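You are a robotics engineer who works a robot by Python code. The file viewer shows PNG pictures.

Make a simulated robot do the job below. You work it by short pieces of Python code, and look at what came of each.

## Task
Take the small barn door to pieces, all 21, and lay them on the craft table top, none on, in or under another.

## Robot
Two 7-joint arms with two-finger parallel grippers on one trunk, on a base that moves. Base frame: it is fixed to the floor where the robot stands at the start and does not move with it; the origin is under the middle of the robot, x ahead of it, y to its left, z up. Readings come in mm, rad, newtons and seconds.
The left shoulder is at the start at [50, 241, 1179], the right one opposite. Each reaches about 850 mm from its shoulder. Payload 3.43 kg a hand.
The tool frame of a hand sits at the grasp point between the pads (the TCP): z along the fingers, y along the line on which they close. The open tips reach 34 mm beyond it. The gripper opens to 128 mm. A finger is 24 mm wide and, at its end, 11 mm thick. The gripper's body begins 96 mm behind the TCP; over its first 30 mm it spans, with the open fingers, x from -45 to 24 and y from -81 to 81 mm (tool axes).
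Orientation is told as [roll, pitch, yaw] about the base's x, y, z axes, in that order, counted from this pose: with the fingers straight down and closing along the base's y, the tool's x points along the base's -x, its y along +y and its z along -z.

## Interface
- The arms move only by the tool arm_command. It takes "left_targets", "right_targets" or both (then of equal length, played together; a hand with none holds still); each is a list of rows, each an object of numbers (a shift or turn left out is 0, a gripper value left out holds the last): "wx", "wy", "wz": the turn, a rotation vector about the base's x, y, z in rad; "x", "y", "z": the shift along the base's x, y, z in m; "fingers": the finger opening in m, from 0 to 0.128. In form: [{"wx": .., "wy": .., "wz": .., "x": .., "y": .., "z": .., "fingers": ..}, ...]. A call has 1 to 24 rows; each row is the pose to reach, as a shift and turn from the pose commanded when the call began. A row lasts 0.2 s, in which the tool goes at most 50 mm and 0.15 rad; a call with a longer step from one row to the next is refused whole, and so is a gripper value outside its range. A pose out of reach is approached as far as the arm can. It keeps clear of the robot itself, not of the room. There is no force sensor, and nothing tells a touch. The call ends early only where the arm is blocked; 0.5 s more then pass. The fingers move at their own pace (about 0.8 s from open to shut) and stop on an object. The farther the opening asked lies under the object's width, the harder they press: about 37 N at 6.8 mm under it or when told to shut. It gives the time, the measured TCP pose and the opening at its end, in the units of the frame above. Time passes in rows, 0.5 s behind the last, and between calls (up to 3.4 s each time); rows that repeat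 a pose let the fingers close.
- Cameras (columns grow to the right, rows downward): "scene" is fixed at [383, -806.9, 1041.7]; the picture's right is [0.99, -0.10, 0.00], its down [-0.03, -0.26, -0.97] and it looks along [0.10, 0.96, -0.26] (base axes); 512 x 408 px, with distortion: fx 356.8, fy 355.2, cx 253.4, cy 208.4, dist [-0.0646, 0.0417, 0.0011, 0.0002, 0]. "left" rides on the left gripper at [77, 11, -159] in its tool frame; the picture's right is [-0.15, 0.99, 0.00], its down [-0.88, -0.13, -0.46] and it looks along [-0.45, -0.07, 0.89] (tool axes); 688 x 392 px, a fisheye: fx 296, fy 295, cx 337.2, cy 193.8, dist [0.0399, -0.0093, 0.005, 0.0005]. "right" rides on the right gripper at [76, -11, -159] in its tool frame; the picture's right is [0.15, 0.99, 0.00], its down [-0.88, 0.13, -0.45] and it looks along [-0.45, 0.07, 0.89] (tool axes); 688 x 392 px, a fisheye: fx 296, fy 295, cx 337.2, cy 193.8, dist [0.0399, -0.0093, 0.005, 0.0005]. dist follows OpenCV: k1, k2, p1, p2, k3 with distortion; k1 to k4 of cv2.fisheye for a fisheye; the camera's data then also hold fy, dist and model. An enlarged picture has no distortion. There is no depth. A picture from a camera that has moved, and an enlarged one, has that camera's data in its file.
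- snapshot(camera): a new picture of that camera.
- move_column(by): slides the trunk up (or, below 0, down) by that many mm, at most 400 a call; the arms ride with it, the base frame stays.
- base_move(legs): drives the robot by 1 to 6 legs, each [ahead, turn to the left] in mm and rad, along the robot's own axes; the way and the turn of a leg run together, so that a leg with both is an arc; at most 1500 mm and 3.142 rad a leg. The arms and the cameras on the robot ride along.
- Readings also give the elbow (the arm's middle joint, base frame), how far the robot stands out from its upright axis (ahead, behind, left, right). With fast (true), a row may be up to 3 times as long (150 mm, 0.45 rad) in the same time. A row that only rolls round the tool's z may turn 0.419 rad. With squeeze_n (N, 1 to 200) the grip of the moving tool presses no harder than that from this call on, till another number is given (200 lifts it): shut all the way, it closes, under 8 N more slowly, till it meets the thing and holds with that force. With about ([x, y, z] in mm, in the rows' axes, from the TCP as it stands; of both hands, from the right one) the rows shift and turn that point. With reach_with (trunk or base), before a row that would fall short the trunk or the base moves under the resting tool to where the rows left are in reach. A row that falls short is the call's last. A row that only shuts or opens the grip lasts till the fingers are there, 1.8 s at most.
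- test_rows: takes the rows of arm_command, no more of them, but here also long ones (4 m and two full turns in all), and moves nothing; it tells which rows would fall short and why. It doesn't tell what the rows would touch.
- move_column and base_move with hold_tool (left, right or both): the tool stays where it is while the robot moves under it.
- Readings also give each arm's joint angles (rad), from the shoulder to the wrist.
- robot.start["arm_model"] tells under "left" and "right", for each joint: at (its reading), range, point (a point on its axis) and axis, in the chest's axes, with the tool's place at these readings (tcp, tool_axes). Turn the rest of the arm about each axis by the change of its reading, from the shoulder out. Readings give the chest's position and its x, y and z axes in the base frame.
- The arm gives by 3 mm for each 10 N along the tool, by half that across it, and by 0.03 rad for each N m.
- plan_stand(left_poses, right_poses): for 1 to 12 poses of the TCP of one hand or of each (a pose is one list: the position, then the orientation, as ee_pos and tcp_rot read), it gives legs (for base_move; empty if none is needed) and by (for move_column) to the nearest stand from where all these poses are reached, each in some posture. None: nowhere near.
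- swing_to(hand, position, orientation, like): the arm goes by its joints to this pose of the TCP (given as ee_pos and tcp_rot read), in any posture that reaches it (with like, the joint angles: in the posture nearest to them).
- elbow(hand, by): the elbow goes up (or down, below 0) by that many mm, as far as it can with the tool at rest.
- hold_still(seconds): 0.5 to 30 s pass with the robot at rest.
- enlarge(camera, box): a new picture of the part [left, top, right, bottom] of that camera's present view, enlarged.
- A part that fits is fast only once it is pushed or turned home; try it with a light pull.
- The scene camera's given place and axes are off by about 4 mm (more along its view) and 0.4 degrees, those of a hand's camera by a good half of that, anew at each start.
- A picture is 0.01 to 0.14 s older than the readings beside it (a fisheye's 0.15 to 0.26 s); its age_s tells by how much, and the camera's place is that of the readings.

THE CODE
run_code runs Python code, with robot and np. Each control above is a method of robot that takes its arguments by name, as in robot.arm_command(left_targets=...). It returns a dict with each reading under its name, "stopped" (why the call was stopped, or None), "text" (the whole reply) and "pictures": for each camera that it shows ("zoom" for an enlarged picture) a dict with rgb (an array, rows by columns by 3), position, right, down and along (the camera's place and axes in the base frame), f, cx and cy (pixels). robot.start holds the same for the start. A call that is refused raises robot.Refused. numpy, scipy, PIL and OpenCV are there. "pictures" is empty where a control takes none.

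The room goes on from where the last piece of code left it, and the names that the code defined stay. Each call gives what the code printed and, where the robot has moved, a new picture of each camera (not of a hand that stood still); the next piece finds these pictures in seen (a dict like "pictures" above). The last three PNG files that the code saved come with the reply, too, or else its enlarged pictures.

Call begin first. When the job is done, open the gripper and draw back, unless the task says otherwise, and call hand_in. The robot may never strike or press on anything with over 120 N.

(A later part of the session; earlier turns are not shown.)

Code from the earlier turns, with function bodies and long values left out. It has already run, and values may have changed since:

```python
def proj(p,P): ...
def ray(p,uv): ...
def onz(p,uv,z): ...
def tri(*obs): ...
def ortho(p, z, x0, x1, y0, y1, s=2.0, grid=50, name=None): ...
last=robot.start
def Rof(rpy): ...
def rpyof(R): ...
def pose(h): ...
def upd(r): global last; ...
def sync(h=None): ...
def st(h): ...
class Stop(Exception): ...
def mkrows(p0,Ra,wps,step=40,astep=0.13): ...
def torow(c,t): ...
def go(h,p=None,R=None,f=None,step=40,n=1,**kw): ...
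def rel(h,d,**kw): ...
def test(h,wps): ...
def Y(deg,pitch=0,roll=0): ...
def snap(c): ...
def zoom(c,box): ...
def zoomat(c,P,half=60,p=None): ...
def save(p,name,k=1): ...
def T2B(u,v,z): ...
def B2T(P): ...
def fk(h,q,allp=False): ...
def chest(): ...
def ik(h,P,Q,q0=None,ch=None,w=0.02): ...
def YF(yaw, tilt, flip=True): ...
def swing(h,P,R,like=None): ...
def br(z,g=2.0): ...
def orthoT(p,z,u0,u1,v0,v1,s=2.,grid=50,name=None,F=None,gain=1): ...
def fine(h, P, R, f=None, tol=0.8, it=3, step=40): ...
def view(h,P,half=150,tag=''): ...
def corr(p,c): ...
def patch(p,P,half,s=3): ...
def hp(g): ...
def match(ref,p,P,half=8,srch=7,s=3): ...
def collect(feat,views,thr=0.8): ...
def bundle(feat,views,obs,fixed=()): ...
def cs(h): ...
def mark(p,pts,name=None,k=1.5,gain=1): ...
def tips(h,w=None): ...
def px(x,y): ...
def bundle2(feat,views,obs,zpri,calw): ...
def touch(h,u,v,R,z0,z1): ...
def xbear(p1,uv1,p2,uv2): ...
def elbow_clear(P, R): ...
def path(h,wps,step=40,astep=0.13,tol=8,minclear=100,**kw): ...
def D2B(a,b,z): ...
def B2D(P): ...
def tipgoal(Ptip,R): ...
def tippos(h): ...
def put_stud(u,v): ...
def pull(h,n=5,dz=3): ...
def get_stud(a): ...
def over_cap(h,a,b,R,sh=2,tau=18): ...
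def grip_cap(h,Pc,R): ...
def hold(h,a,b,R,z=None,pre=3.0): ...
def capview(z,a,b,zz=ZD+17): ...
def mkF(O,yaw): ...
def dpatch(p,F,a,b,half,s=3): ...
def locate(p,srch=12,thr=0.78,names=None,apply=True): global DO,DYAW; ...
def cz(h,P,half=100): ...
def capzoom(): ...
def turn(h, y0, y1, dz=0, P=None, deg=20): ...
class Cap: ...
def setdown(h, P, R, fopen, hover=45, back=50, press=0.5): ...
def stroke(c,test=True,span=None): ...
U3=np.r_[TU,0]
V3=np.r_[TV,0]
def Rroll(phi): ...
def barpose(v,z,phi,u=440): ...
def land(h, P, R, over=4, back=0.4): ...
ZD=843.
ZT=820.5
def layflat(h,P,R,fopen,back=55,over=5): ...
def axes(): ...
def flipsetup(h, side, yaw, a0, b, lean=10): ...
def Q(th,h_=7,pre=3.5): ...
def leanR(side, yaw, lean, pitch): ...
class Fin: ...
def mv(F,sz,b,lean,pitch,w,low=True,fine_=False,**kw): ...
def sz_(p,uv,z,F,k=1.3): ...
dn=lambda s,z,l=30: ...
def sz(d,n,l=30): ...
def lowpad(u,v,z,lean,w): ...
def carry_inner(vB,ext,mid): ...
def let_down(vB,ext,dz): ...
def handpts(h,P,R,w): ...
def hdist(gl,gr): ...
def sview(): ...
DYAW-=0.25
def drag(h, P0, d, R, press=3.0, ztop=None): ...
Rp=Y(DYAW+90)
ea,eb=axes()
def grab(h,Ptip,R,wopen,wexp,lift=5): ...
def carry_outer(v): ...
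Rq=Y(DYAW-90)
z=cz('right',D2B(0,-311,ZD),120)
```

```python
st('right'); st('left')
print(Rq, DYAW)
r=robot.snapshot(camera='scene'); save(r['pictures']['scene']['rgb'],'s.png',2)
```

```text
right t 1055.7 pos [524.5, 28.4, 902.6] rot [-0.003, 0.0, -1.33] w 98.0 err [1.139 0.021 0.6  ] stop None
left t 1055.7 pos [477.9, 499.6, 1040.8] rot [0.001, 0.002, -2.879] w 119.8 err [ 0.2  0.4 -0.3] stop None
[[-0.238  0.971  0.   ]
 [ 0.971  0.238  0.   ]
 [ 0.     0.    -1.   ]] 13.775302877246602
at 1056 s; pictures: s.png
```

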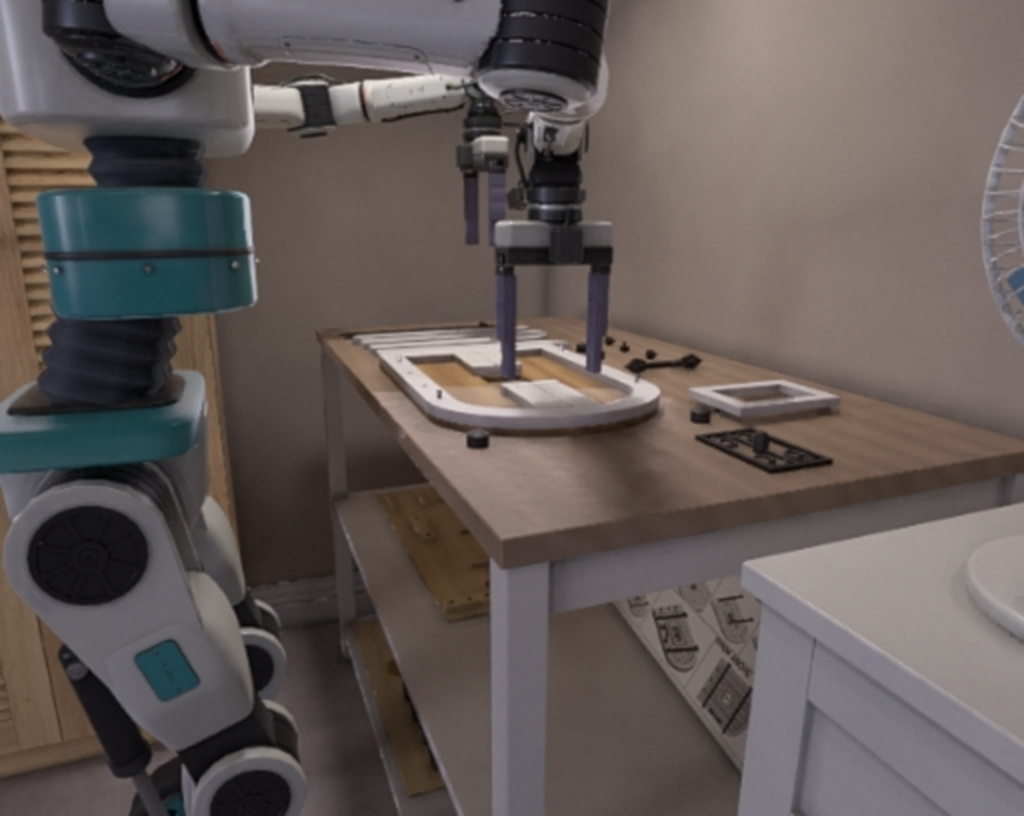

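```python
r=robot.snapshot(camera='right'); p=r['pictures']['right']; save(p['rgb'],'r.png',2)
```

```text
at 1056 s; pictures: r.png
```

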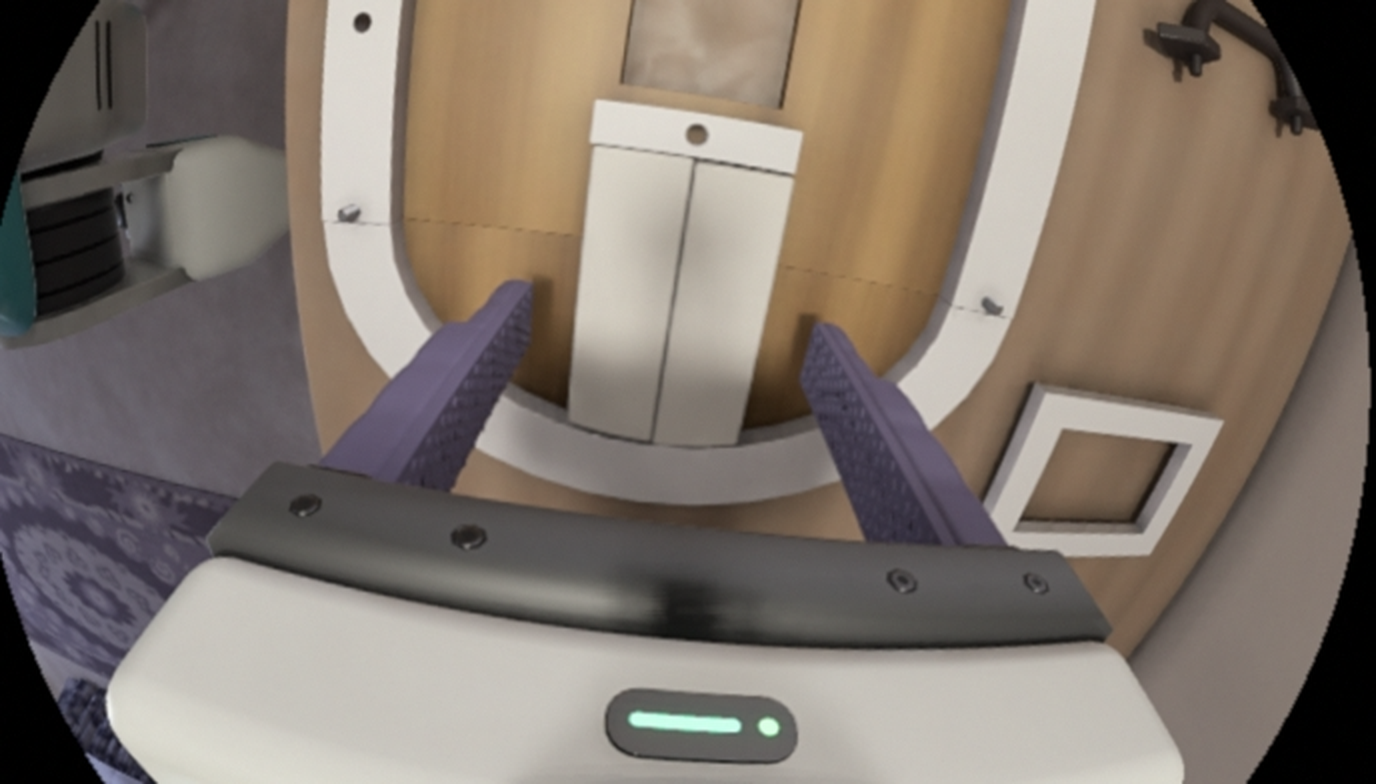

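```python
grab('right',D2B(0.2,-311,ZD-10.5),Rq,92,73.5)
st('right')
zoom('scene',[220,150,340,230])
```

```text
right t 1059.6 pos [523.4, 26.4, 867.5] rot [-0.004, 0.0, -1.33] w 92.5 err [-0.155 -2.027  1.   ] stop None
w 73.7
pull [0.2, -0.7, 1.2, 0.7, 1.2] w 73.7
right t 1070.1 pos [524.4, 26.4, 887.7] rot [0.003, -0.003, -1.331] w 73.7 err [ 0.845 -2.027  1.2  ] stop None
at 1071 s; pictures: scene, right, 1414_zoom.png
```

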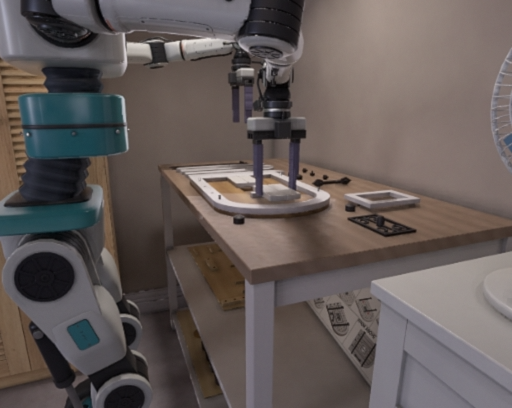

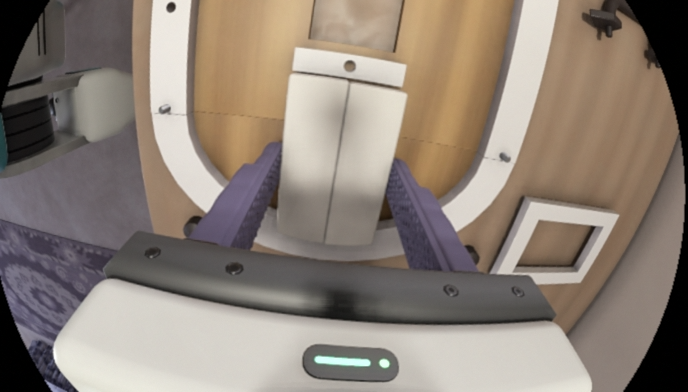

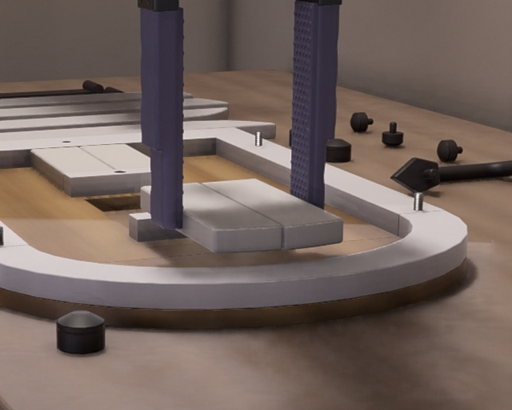

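```python
rel('right',[0,0,35],step=12,tol=25)
P=T2B(217.5,100,ZT+34+3.5)
go('right',P+[0,0,64],Y(-75),step=20,tol=25); st('right')
go('right',P+[0,0,30],step=15,tol=25); st('right')
r=robot.snapshot(camera='right'); p=r['pictures']['right']; orthoT(p,ZT,0,420,-20,300,2.5,50,'o.png')
zoom('scene',[240,170,420,290])
```

```text
right t 1077.2 pos [610.3, -168.8, 922.0] rot [0.003, 0.001, -1.313] w 73.7 err [ 0.093 -2.686  0.   ] stop None
right t 1078.5 pos [609.6, -167.8, 888.2] rot [0.003, 0.001, -1.311] w 73.7 err [-0.607 -1.686  0.2  ] stop None
at 1081 s; pictures: scene, right, o.png
```

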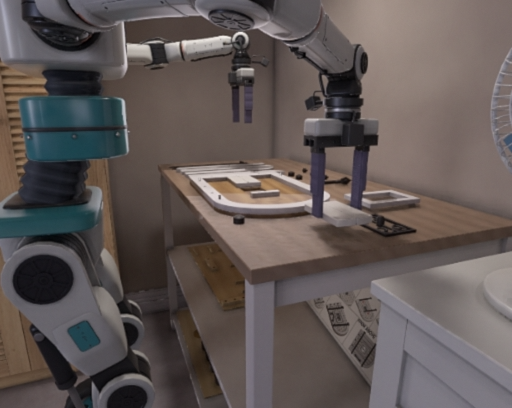

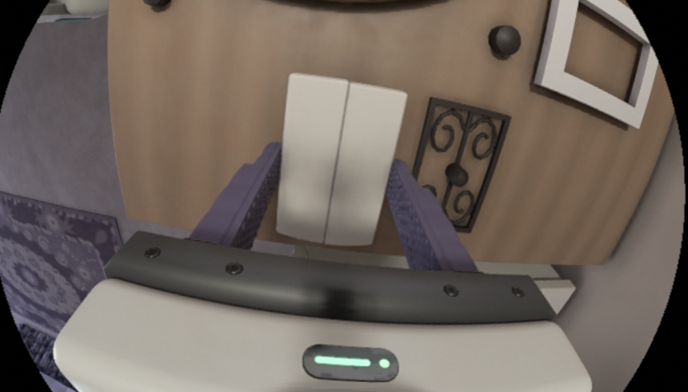

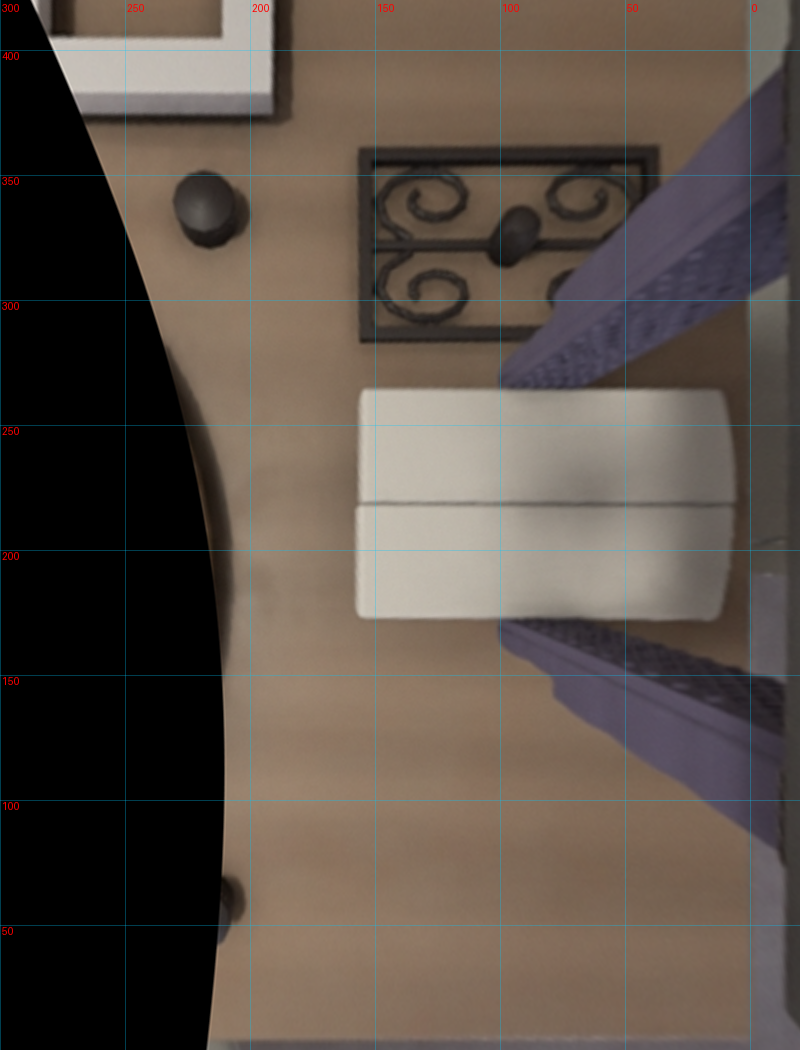

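```python
layflat('right',T2B(217.5,102,ZT+34+3.5),Y(-75),88,over=4)
r=robot.snapshot(camera='right'); p=r['pictures']['right']; orthoT(p,ZT+14,0,420,-20,300,2.5,50,'o.png')
```

```text
lay [(4.0, 4.5), (2.5, 2.5), (1.0, 1.0), (-0.5, -0.2), (-2.0, -0.3)]
at 1095 s; pictures: scene, right, o.png
```

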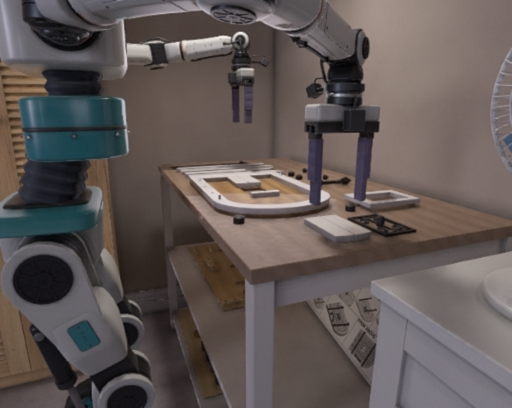

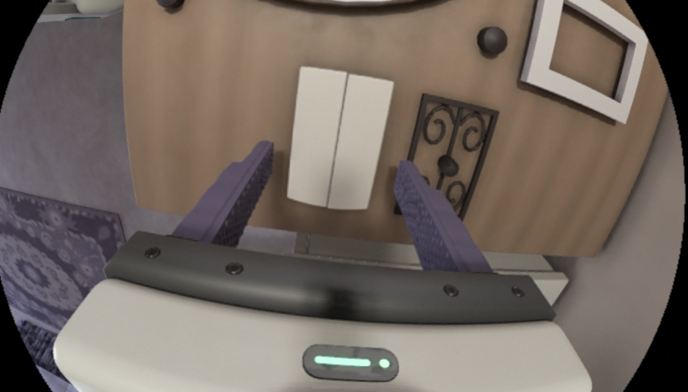

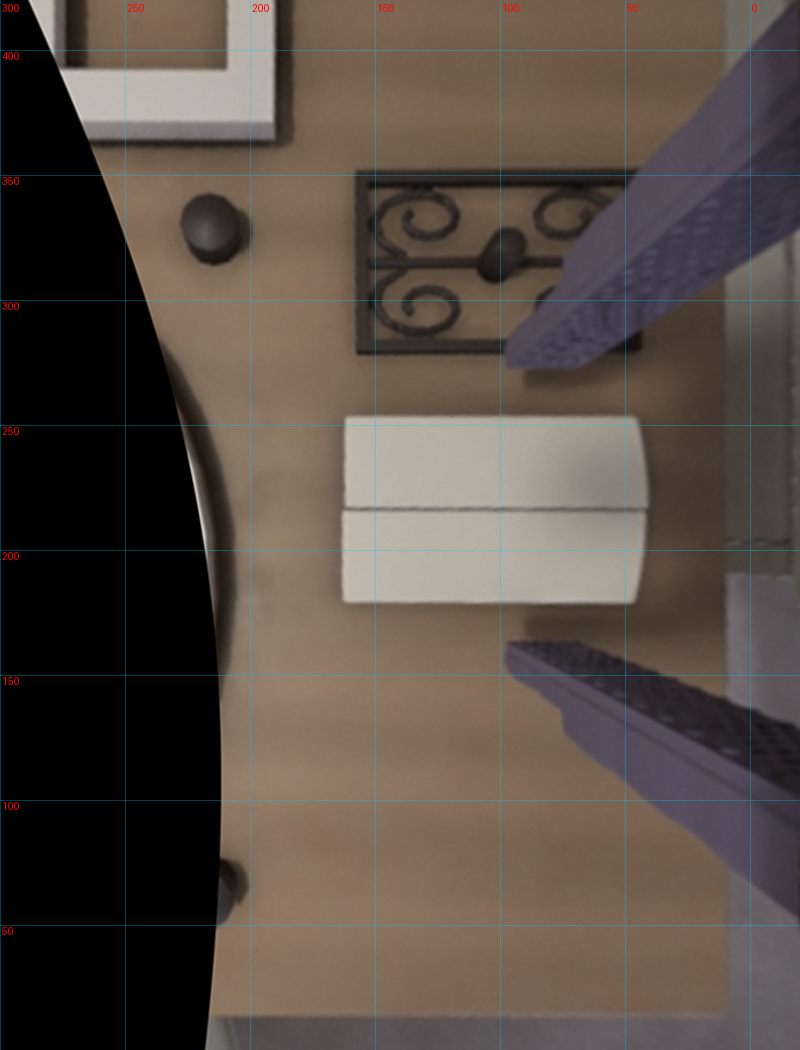

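```python
drag('right',T2B(196,104,ZT+14),-25*U3,Y(-75),press=2.5)
go('right',T2B(190,100,ZT+34+65),f=90,n=3,tol=25)
r=robot.snapshot(camera='right'); p=r['pictures']['right']; orthoT(p,ZT+14,0,420,-20,300,2.5,50,'o.png')
```

```text
drag [-0.704 -0.385  1.4  ] [3.244 0.686 1.9  ]
at 1103 s; pictures: scene, right, o.png
```

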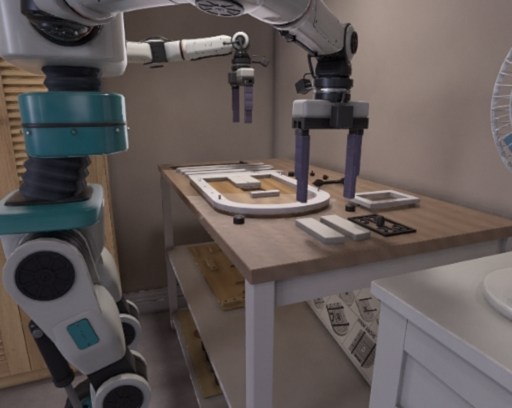

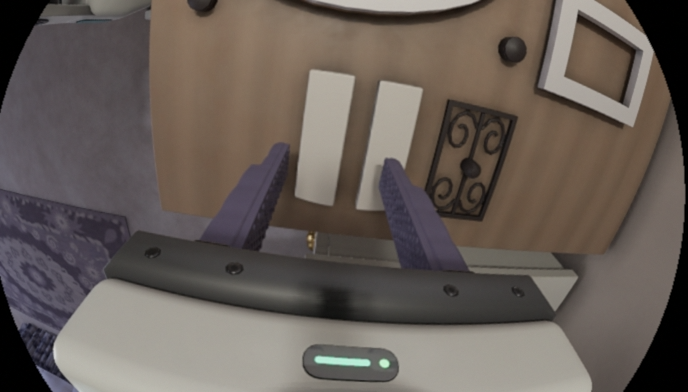

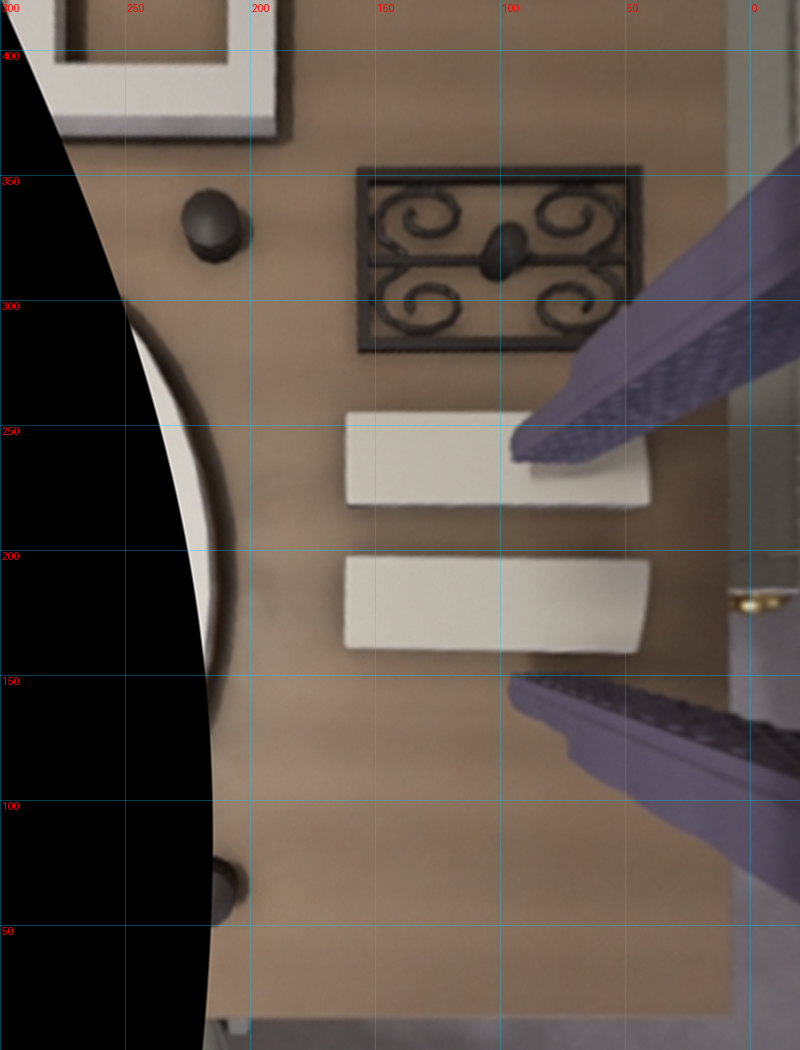

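```python
print(B2T(pose('left')[0]), B2T(np.array(last['left_elbow'])) if 'left_elbow' in last else [k for k in last if 'elbow' in k])
go('left',T2B(280,850,1050),step=20,tol=25); st('left')
print([ (k,B2T(np.array(last[k]))) for k in last if 'elbow' in k])
go('right',T2B(190,100,ZD+34+70),tol=25)
go('right',D2B(0,-49,ZD+34+70),Rq,f=98,step=35,tol=25); sync('right')
go('right',D2B(0,-49,ZD+34+25),Rq,step=20,tol=25)
fine('right',D2B(0,-49,ZD+34+25),Rq)
st('right')
r=robot.snapshot(camera='right'); p=r['pictures']['right']; orthoT(p,ZD,-100,100,-160,50,4,10,'o.png',F=D2B)
```

```text
[ 261.159  779.156 1040.9  ] [ -17.482  888.706 1243.   ]
left t 1104.3 pos [473.9, 576.0, 1048.2] rot [0.003, 0.002, -2.879] w 119.8 err [-2.563  1.494 -1.8  ] stop None
[('left_elbow', array([ -16.55 ,  886.386, 1242.9  ])), ('right_elbow', array([ -47.422,  -74.981, 1186.9  ]))]
time: 1108.8
left_ee_pos: [474.8, 577.0, 1047.6]
left_tcp_rot: [0.001, 0.003, -2.879]
left_gripper_width: 119.8
left_joint angles: [1.707, 0.86, -1.576, 1.047, -1.541, 1.698, 0.178]
left_elbow: [180.0, 534.0, 1244.3]
right_ee_pos: [464.6, 278.8, 936.7]
right_tcp_rot: [-0.001, 0.002, -1.33]
right_gripper_width: 97.7
right_joint angles: [1.471, -0.312, -1.571, 0.866, -1.663, 1.531, -0.361]
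right_elbow: [411.8, -19.2, 1188.1]
right hand out of reach, approached as far as the arm can: row 1 (row 1: the arm would meet the robot's body; short by 6.0 mm and 0.0 rad)
right joints allow a turn about the tool's z of: [0.0, -2.618]
trunk travel left (down, up): [-387.0, 14.0]
robot x, y, heading: [48.6, 13.4, 0.272]
stands out: [662.0, 280.0, 522.0, 305.0]
chest position: [50.0, 14.3, 1216.1]
chest axes: [[0.9629, 0.2697, 0.0], [-0.2697, 0.9629, 0.0], [-0.0001, 0.0, 1.0]]
Traceback (most recent call last):
  File "code113", line 6, in <module>
    go('right',D2B(0,-49,ZD+34+25),Rq,step=20,tol=25)
    ~~^^^^^^^^^^^^^^^^^^^^^^^^^^^^^^^^^^^^^^^^^^^^^^^
  File "code6", line 53, in go
    return path(h,[w],step,**kw)
  File "code32", line 17, in path
    return _path(h,wps,step,astep,tol,**kw)
  File "code6", line 46, in path
    raise Stop(f'stopped {r["stopped"]} err {e:.1f}')
Stop: stopped None err 35.1
at 1109 s; pictures: scene, right, left
```

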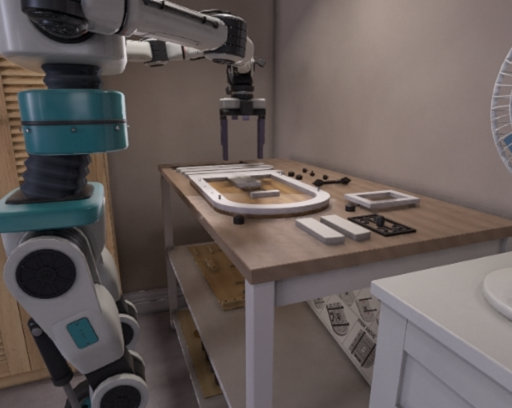

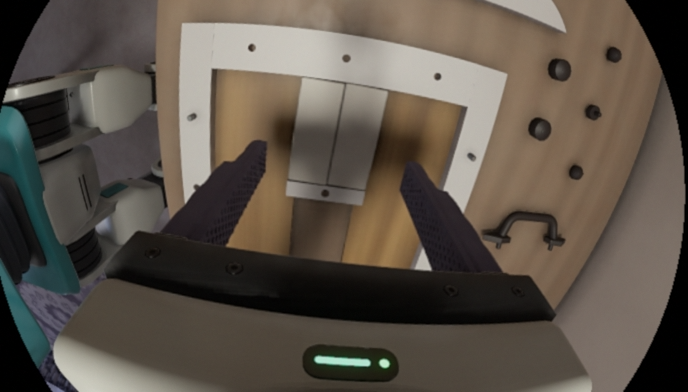

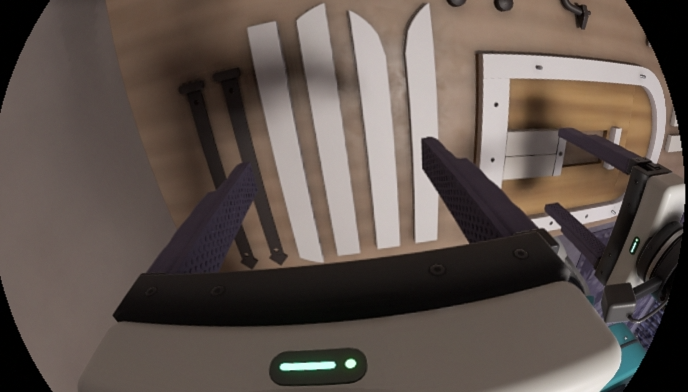

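```python
sync('right')
test('right',[dict(p=D2B(0,-49,ZD+34-10.5),R=Rq)])
r=robot.elbow(hand='right',by=90); upd(r); sync('right'); st('right'); print(r['right_elbow'], r['right_joint angles'] if 'right_joint angles' in r else '')
test('right',[dict(p=D2B(0,-49,ZD+34-10.5),R=Rq)])
```

```text
right hand would fall short: row 1 (row 1: the arm would meet the robot's body; short by 70.0 mm and 0.0 rad; the last pose is in reach with the trunk moved by -100.0 mm; with reach_with the robot looks for a place from which the rows are in reach)
right t 1109.6 pos [464.7, 278.7, 937.0] rot [0.0, 0.002, -1.328] w 97.7 err [0. 0. 0.] stop None
[410.9, -16.9, 1193.8] [1.518, -0.312, -1.634, 0.869, -1.58, 1.503, -0.358]
right hand would fall short: row 1 (row 1: the arm would meet the robot's body; short by 67.0 mm and 0.0 rad; the last pose is in reach with the trunk moved by -100.0 mm; with reach_with the robot looks for a place from which the rows are in reach)
at 1110 s; pictures: scene
```

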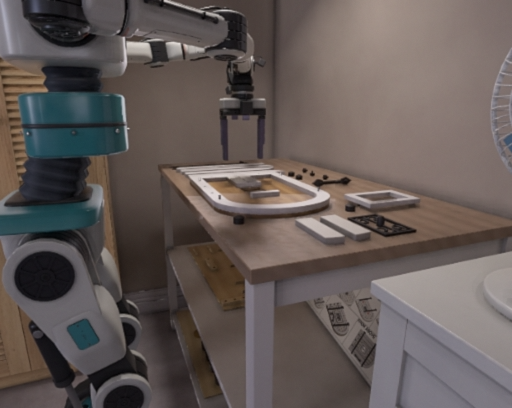

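```python
from scipy.spatial.transform import Rotation as Rot
ea,eb=axes(); print(ea,eb,U3,V3)
def lean(R,deg):
    # rotate about closing axis so that the wrist moves toward -v
    ax=R[:,1]
    for s in (1,-1):
        R2=Rot.from_rotvec(ax*s*np.radians(deg)).as_matrix()@R
        if R2[:,2]@V3>=R[:,2]@V3: return R2
for d in (5,10,15,20,25):
    R2=lean(Rq,d); print(d,np.round(R2[:,2],2))
    test('right',[dict(p=tipgoal(D2B(0,-49,ZD+40),R2),R=R2),dict(p=tipgoal(D2B(0,-49,ZD-12),R2),R=R2)])
p=seen['left']; orthoT(p,ZT,0,620,500,1170,1.5,50,'o.png')
```

```text
[0.971 0.238 0.   ] [-0.238  0.971  0.   ] [0.966 0.259 0.   ] [-0.259  0.966  0.   ]
5 [-0.02  0.08 -1.  ]
every row is in reach
10 [-0.04  0.17 -0.98]
every row is in reach
15 [-0.06  0.25 -0.97]
every row is in reach
20 [-0.08  0.33 -0.94]
every row is in reach
25 [-0.1   0.41 -0.91]
every row is in reach
at 1110 s; pictures: scene, o.png
```

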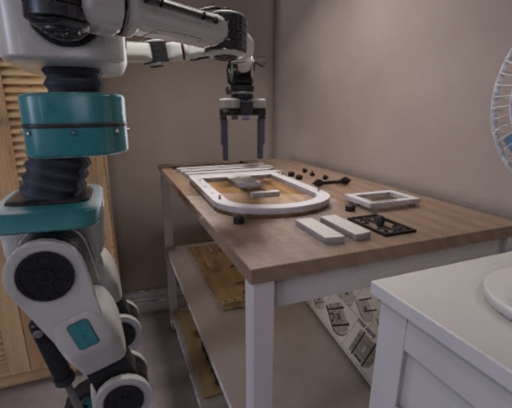

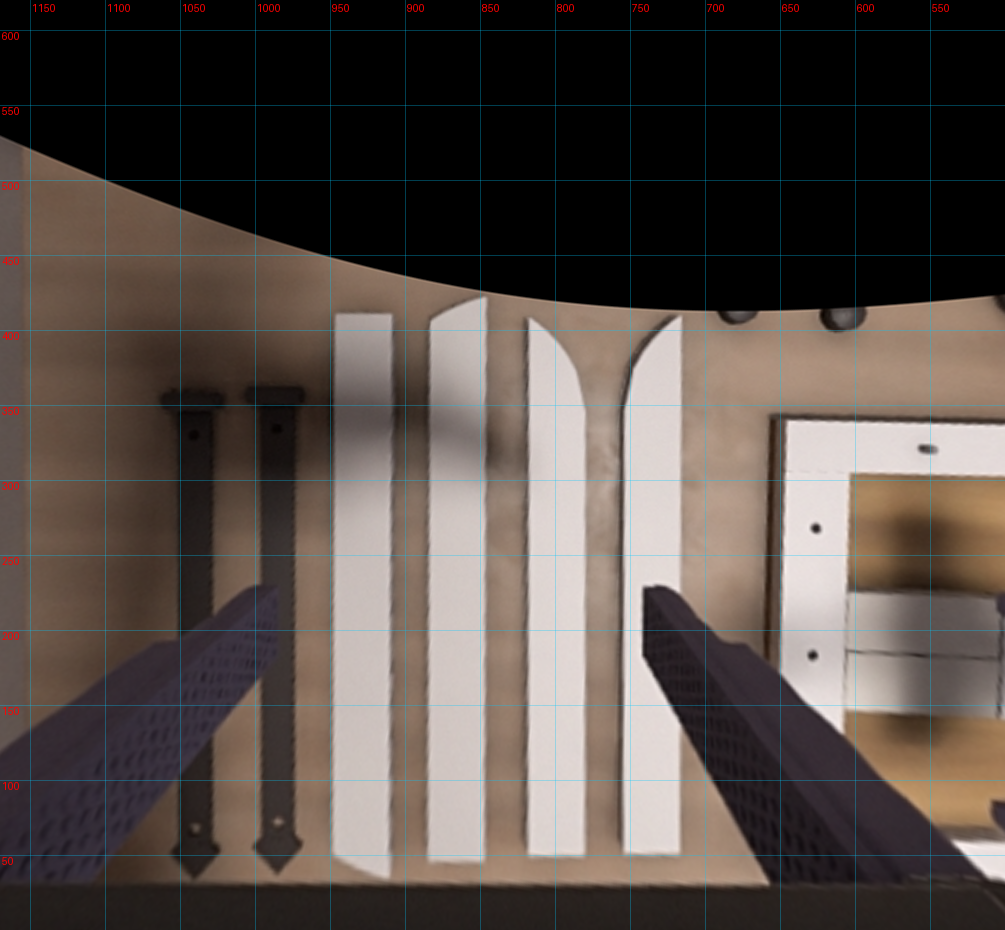

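```python
R8=lean(Rq,8)
go('right',tipgoal(D2B(0,-49,ZD+58),R8),R8,step=15,tol=25)
go('right',tipgoal(D2B(0,-49,ZD+25),R8),R8,step=15,tol=25)
fine('right',tipgoal(D2B(0,-49,ZD+25),R8),R8)
st('right')
r=robot.snapshot(camera='right'); p=r['pictures']['right']; orthoT(p,ZD,-100,100,-160,50,4,10,'o.png',F=D2B)
```

```text
right t 1113.3 pos [462.6, 279.3, 901.8] rot [-0.006, 0.138, -1.327] w 97.7 err [0.498 1.053 0.131] stop None
at 1113 s; pictures: scene, right, o.png
```

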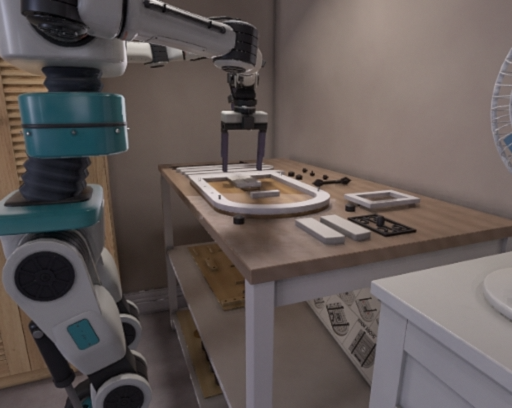

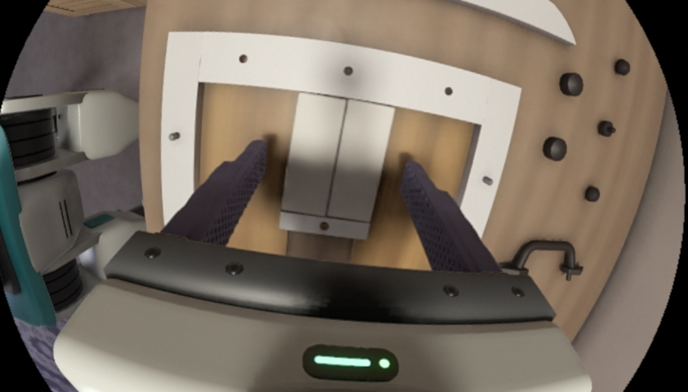

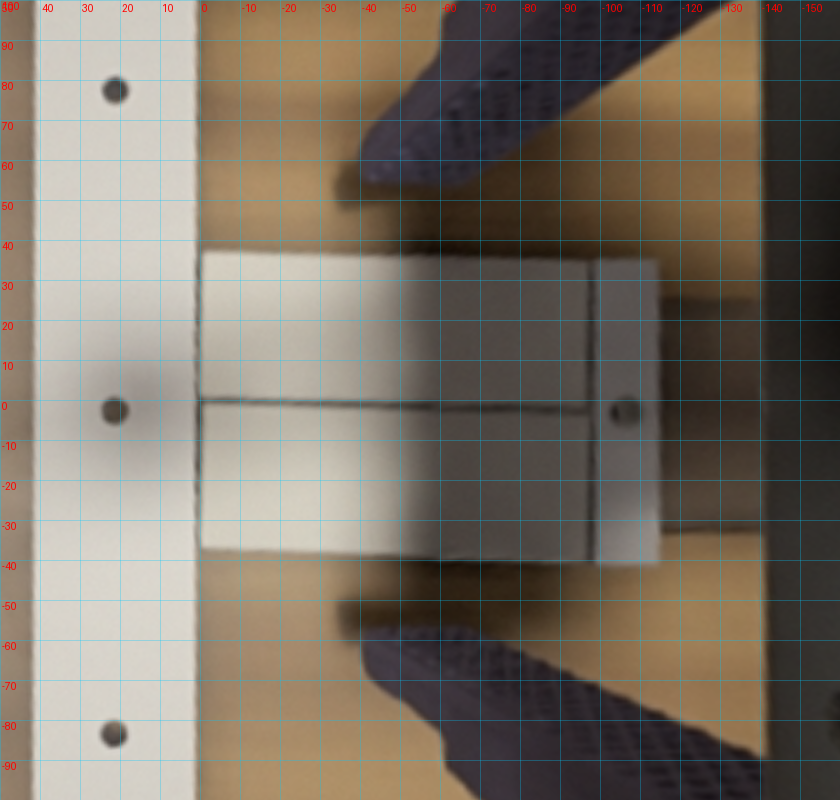

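```python
grab('right',D2B(-1.0,-49,ZD-10.3),R8,92,73.5)
st('right')
zoom('scene',[190,140,310,220])
```

```text
right t 1117.2 pos [459.7, 279.1, 866.5] rot [-0.005, 0.146, -1.334] w 91.6 err [-1.43   1.091  0.131] stop None
w 73.5
pull [-1.0, -0.7, -1.1, 1.1, -0.6] w 73.5
right t 1127.5 pos [461.9, 280.4, 885.8] rot [-0.003, 0.146, -1.334] w 73.5 err [ 0.77   2.391 -0.569] stop None
at 1128 s; pictures: scene, right, 1481_zoom.png
```

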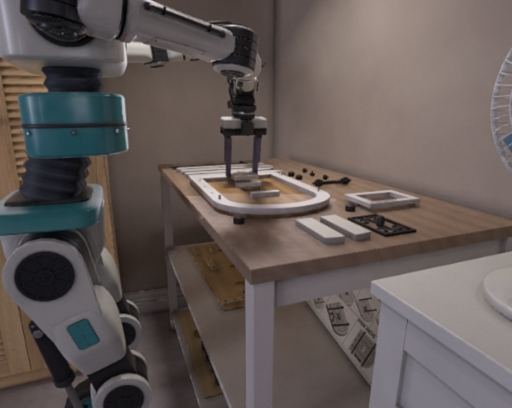

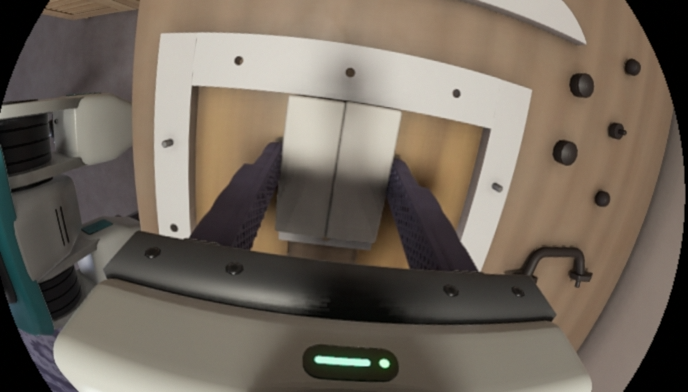

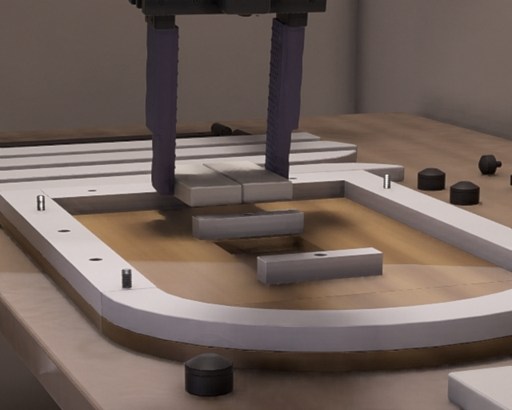

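```python
rel('right',[0,0,30],step=12,tol=25)
RL=lean(Y(-75),8)
PL=tipgoal(T2B(98,105,ZT+3.7),RL)
test('right',[dict(p=PL+[0,0,62],R=RL),dict(p=PL,R=RL)])
go('right',PL+[0,0,62],RL,step=25,tol=25); st('right')
go('right',PL+[0,0,30],step=15,tol=25); st('right')
r=robot.snapshot(camera='right'); p=r['pictures']['right']; orthoT(p,ZT+14,-20,300,-20,260,2.5,50,'o.png')
```

```text
every row is in reach
right t 1136.8 pos [491.0, -192.3, 920.1] rot [0.001, 0.146, -1.307] w 73.5 err [-3.709  4.484  0.231] stop None
right t 1138.1 pos [493.9, -192.6, 888.3] rot [0.001, 0.148, -1.308] w 73.5 err [-0.809  4.184  0.431] stop None
at 1139 s; pictures: scene, right, o.png
```

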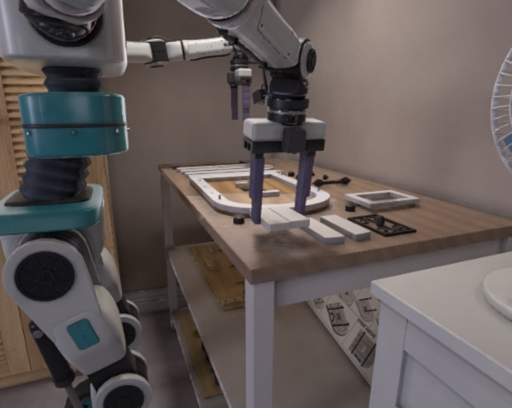

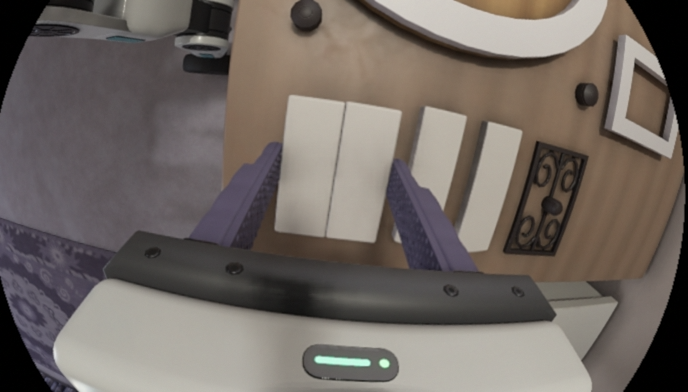

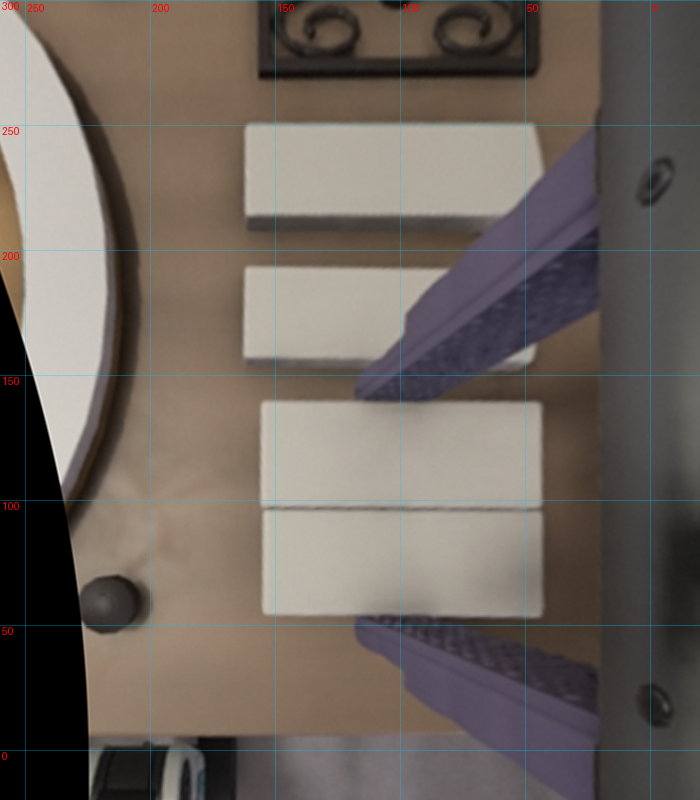

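```python
layflat('right',tipgoal(T2B(97,103,ZT+3.7),RL),RL,84,over=4)
r=robot.snapshot(camera='right'); p=r['pictures']['right']; orthoT(p,ZT+14,-20,300,-20,260,2.5,50,'o.png'); st('right')
```

```text
lay [(4.0, 4.8), (2.5, 3.1), (1.0, 1.7), (-0.5, -0.2), (-2.0, -0.8), (-3.5, -1.0)]
right t 1153.2 pos [495.3, -198.2, 910.3] rot [0.002, 0.138, -1.314] w 84.1 err [0. 0. 0.] stop None
at 1153 s; pictures: scene, right, o.png
```

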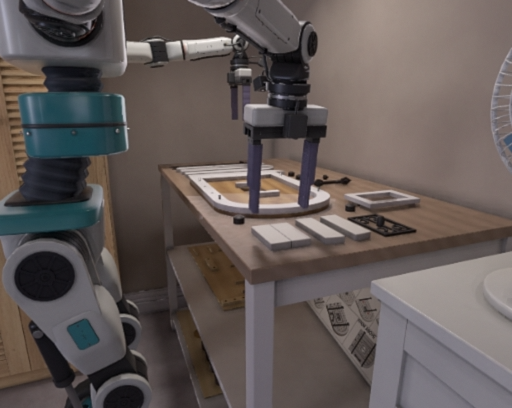

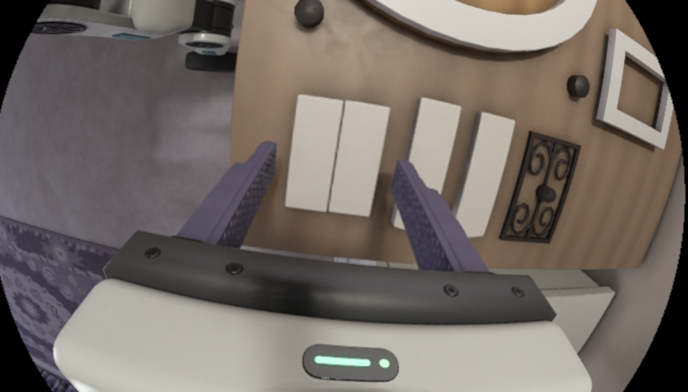

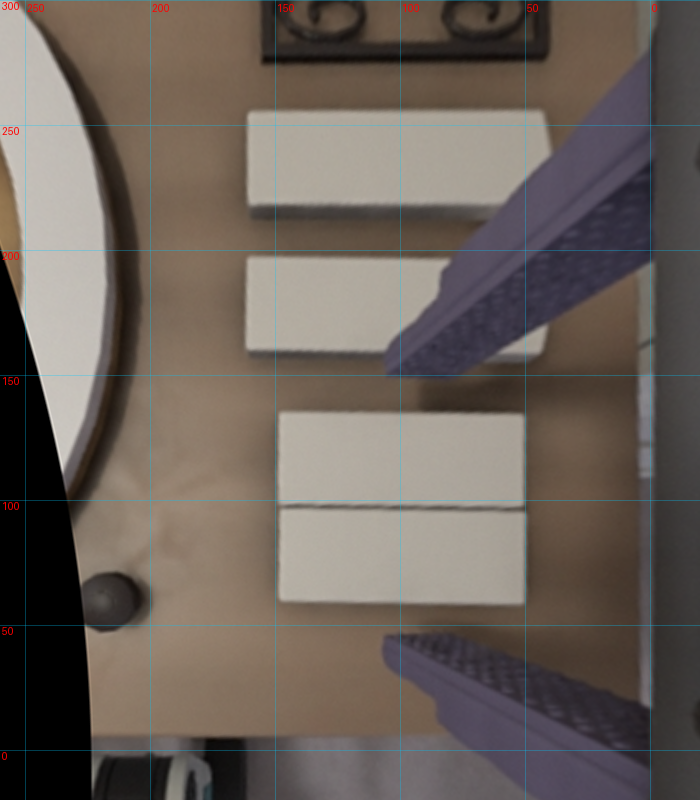

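```python
go('right',T2B(77,100,ZT+34+58),Y(-75),step=15,tol=25); sync('right')
drag('right',T2B(76,100,ZT+14),-25*U3,Y(-75),press=2.5)
go('right',T2B(120,100,ZT+34+110),f=120,n=4,tol=25)
r=robot.snapshot(camera='right'); p=r['pictures']['right']; orthoT(p,ZT+14,-20,420,-20,300,2.2,50,'o.png'); st('right')
```

```text
drag [0.672 1.337 2.6  ] [ 0.52  -0.092  2.2  ]
right t 1162.7 pos [513.1, -189.9, 967.0] rot [0.002, 0.005, -1.306] w 120.7 err [-2.929  1.449  2.5  ] stop None
at 1163 s; pictures: scene, right, o.png
```

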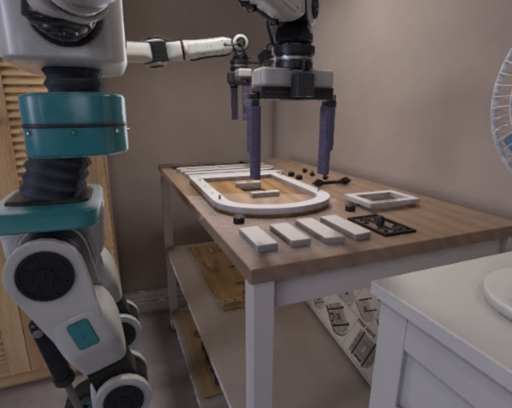

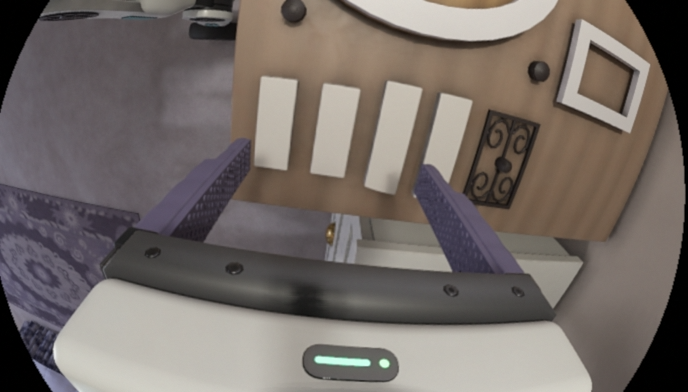

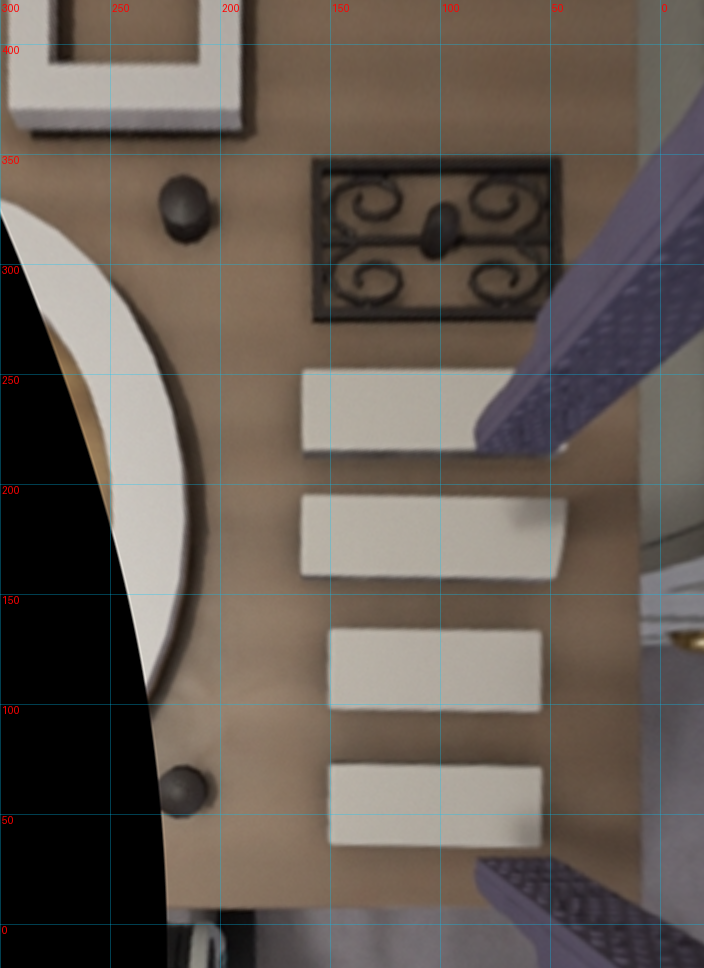

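```python
Rv=YF(15,20) if False else Y(195)
test('right',[dict(p=T2B(200,200,1080),R=Y(-75)),dict(p=T2B(260,330,1100),R=Y(-75))])
go('right',T2B(200,200,1080),step=35,tol=25)
go('right',T2B(260,330,1100),step=35,tol=25); sync('right'); st('right')
r=robot.snapshot(camera='right'); p=r['pictures']['right']; save(p['rgb'],'r.png',2); orthoT(p,ZT+5,-20,630,-20,760,1.4,0,'o.png')
```

```text
every row is in reach
right t 1165.6 pos [588.4, 66.1, 1102.6] rot [0.003, -0.001, -1.305] w 120.7 err [0. 0. 0.] stop None
at 1166 s; pictures: scene, right, r.png, o.png
```

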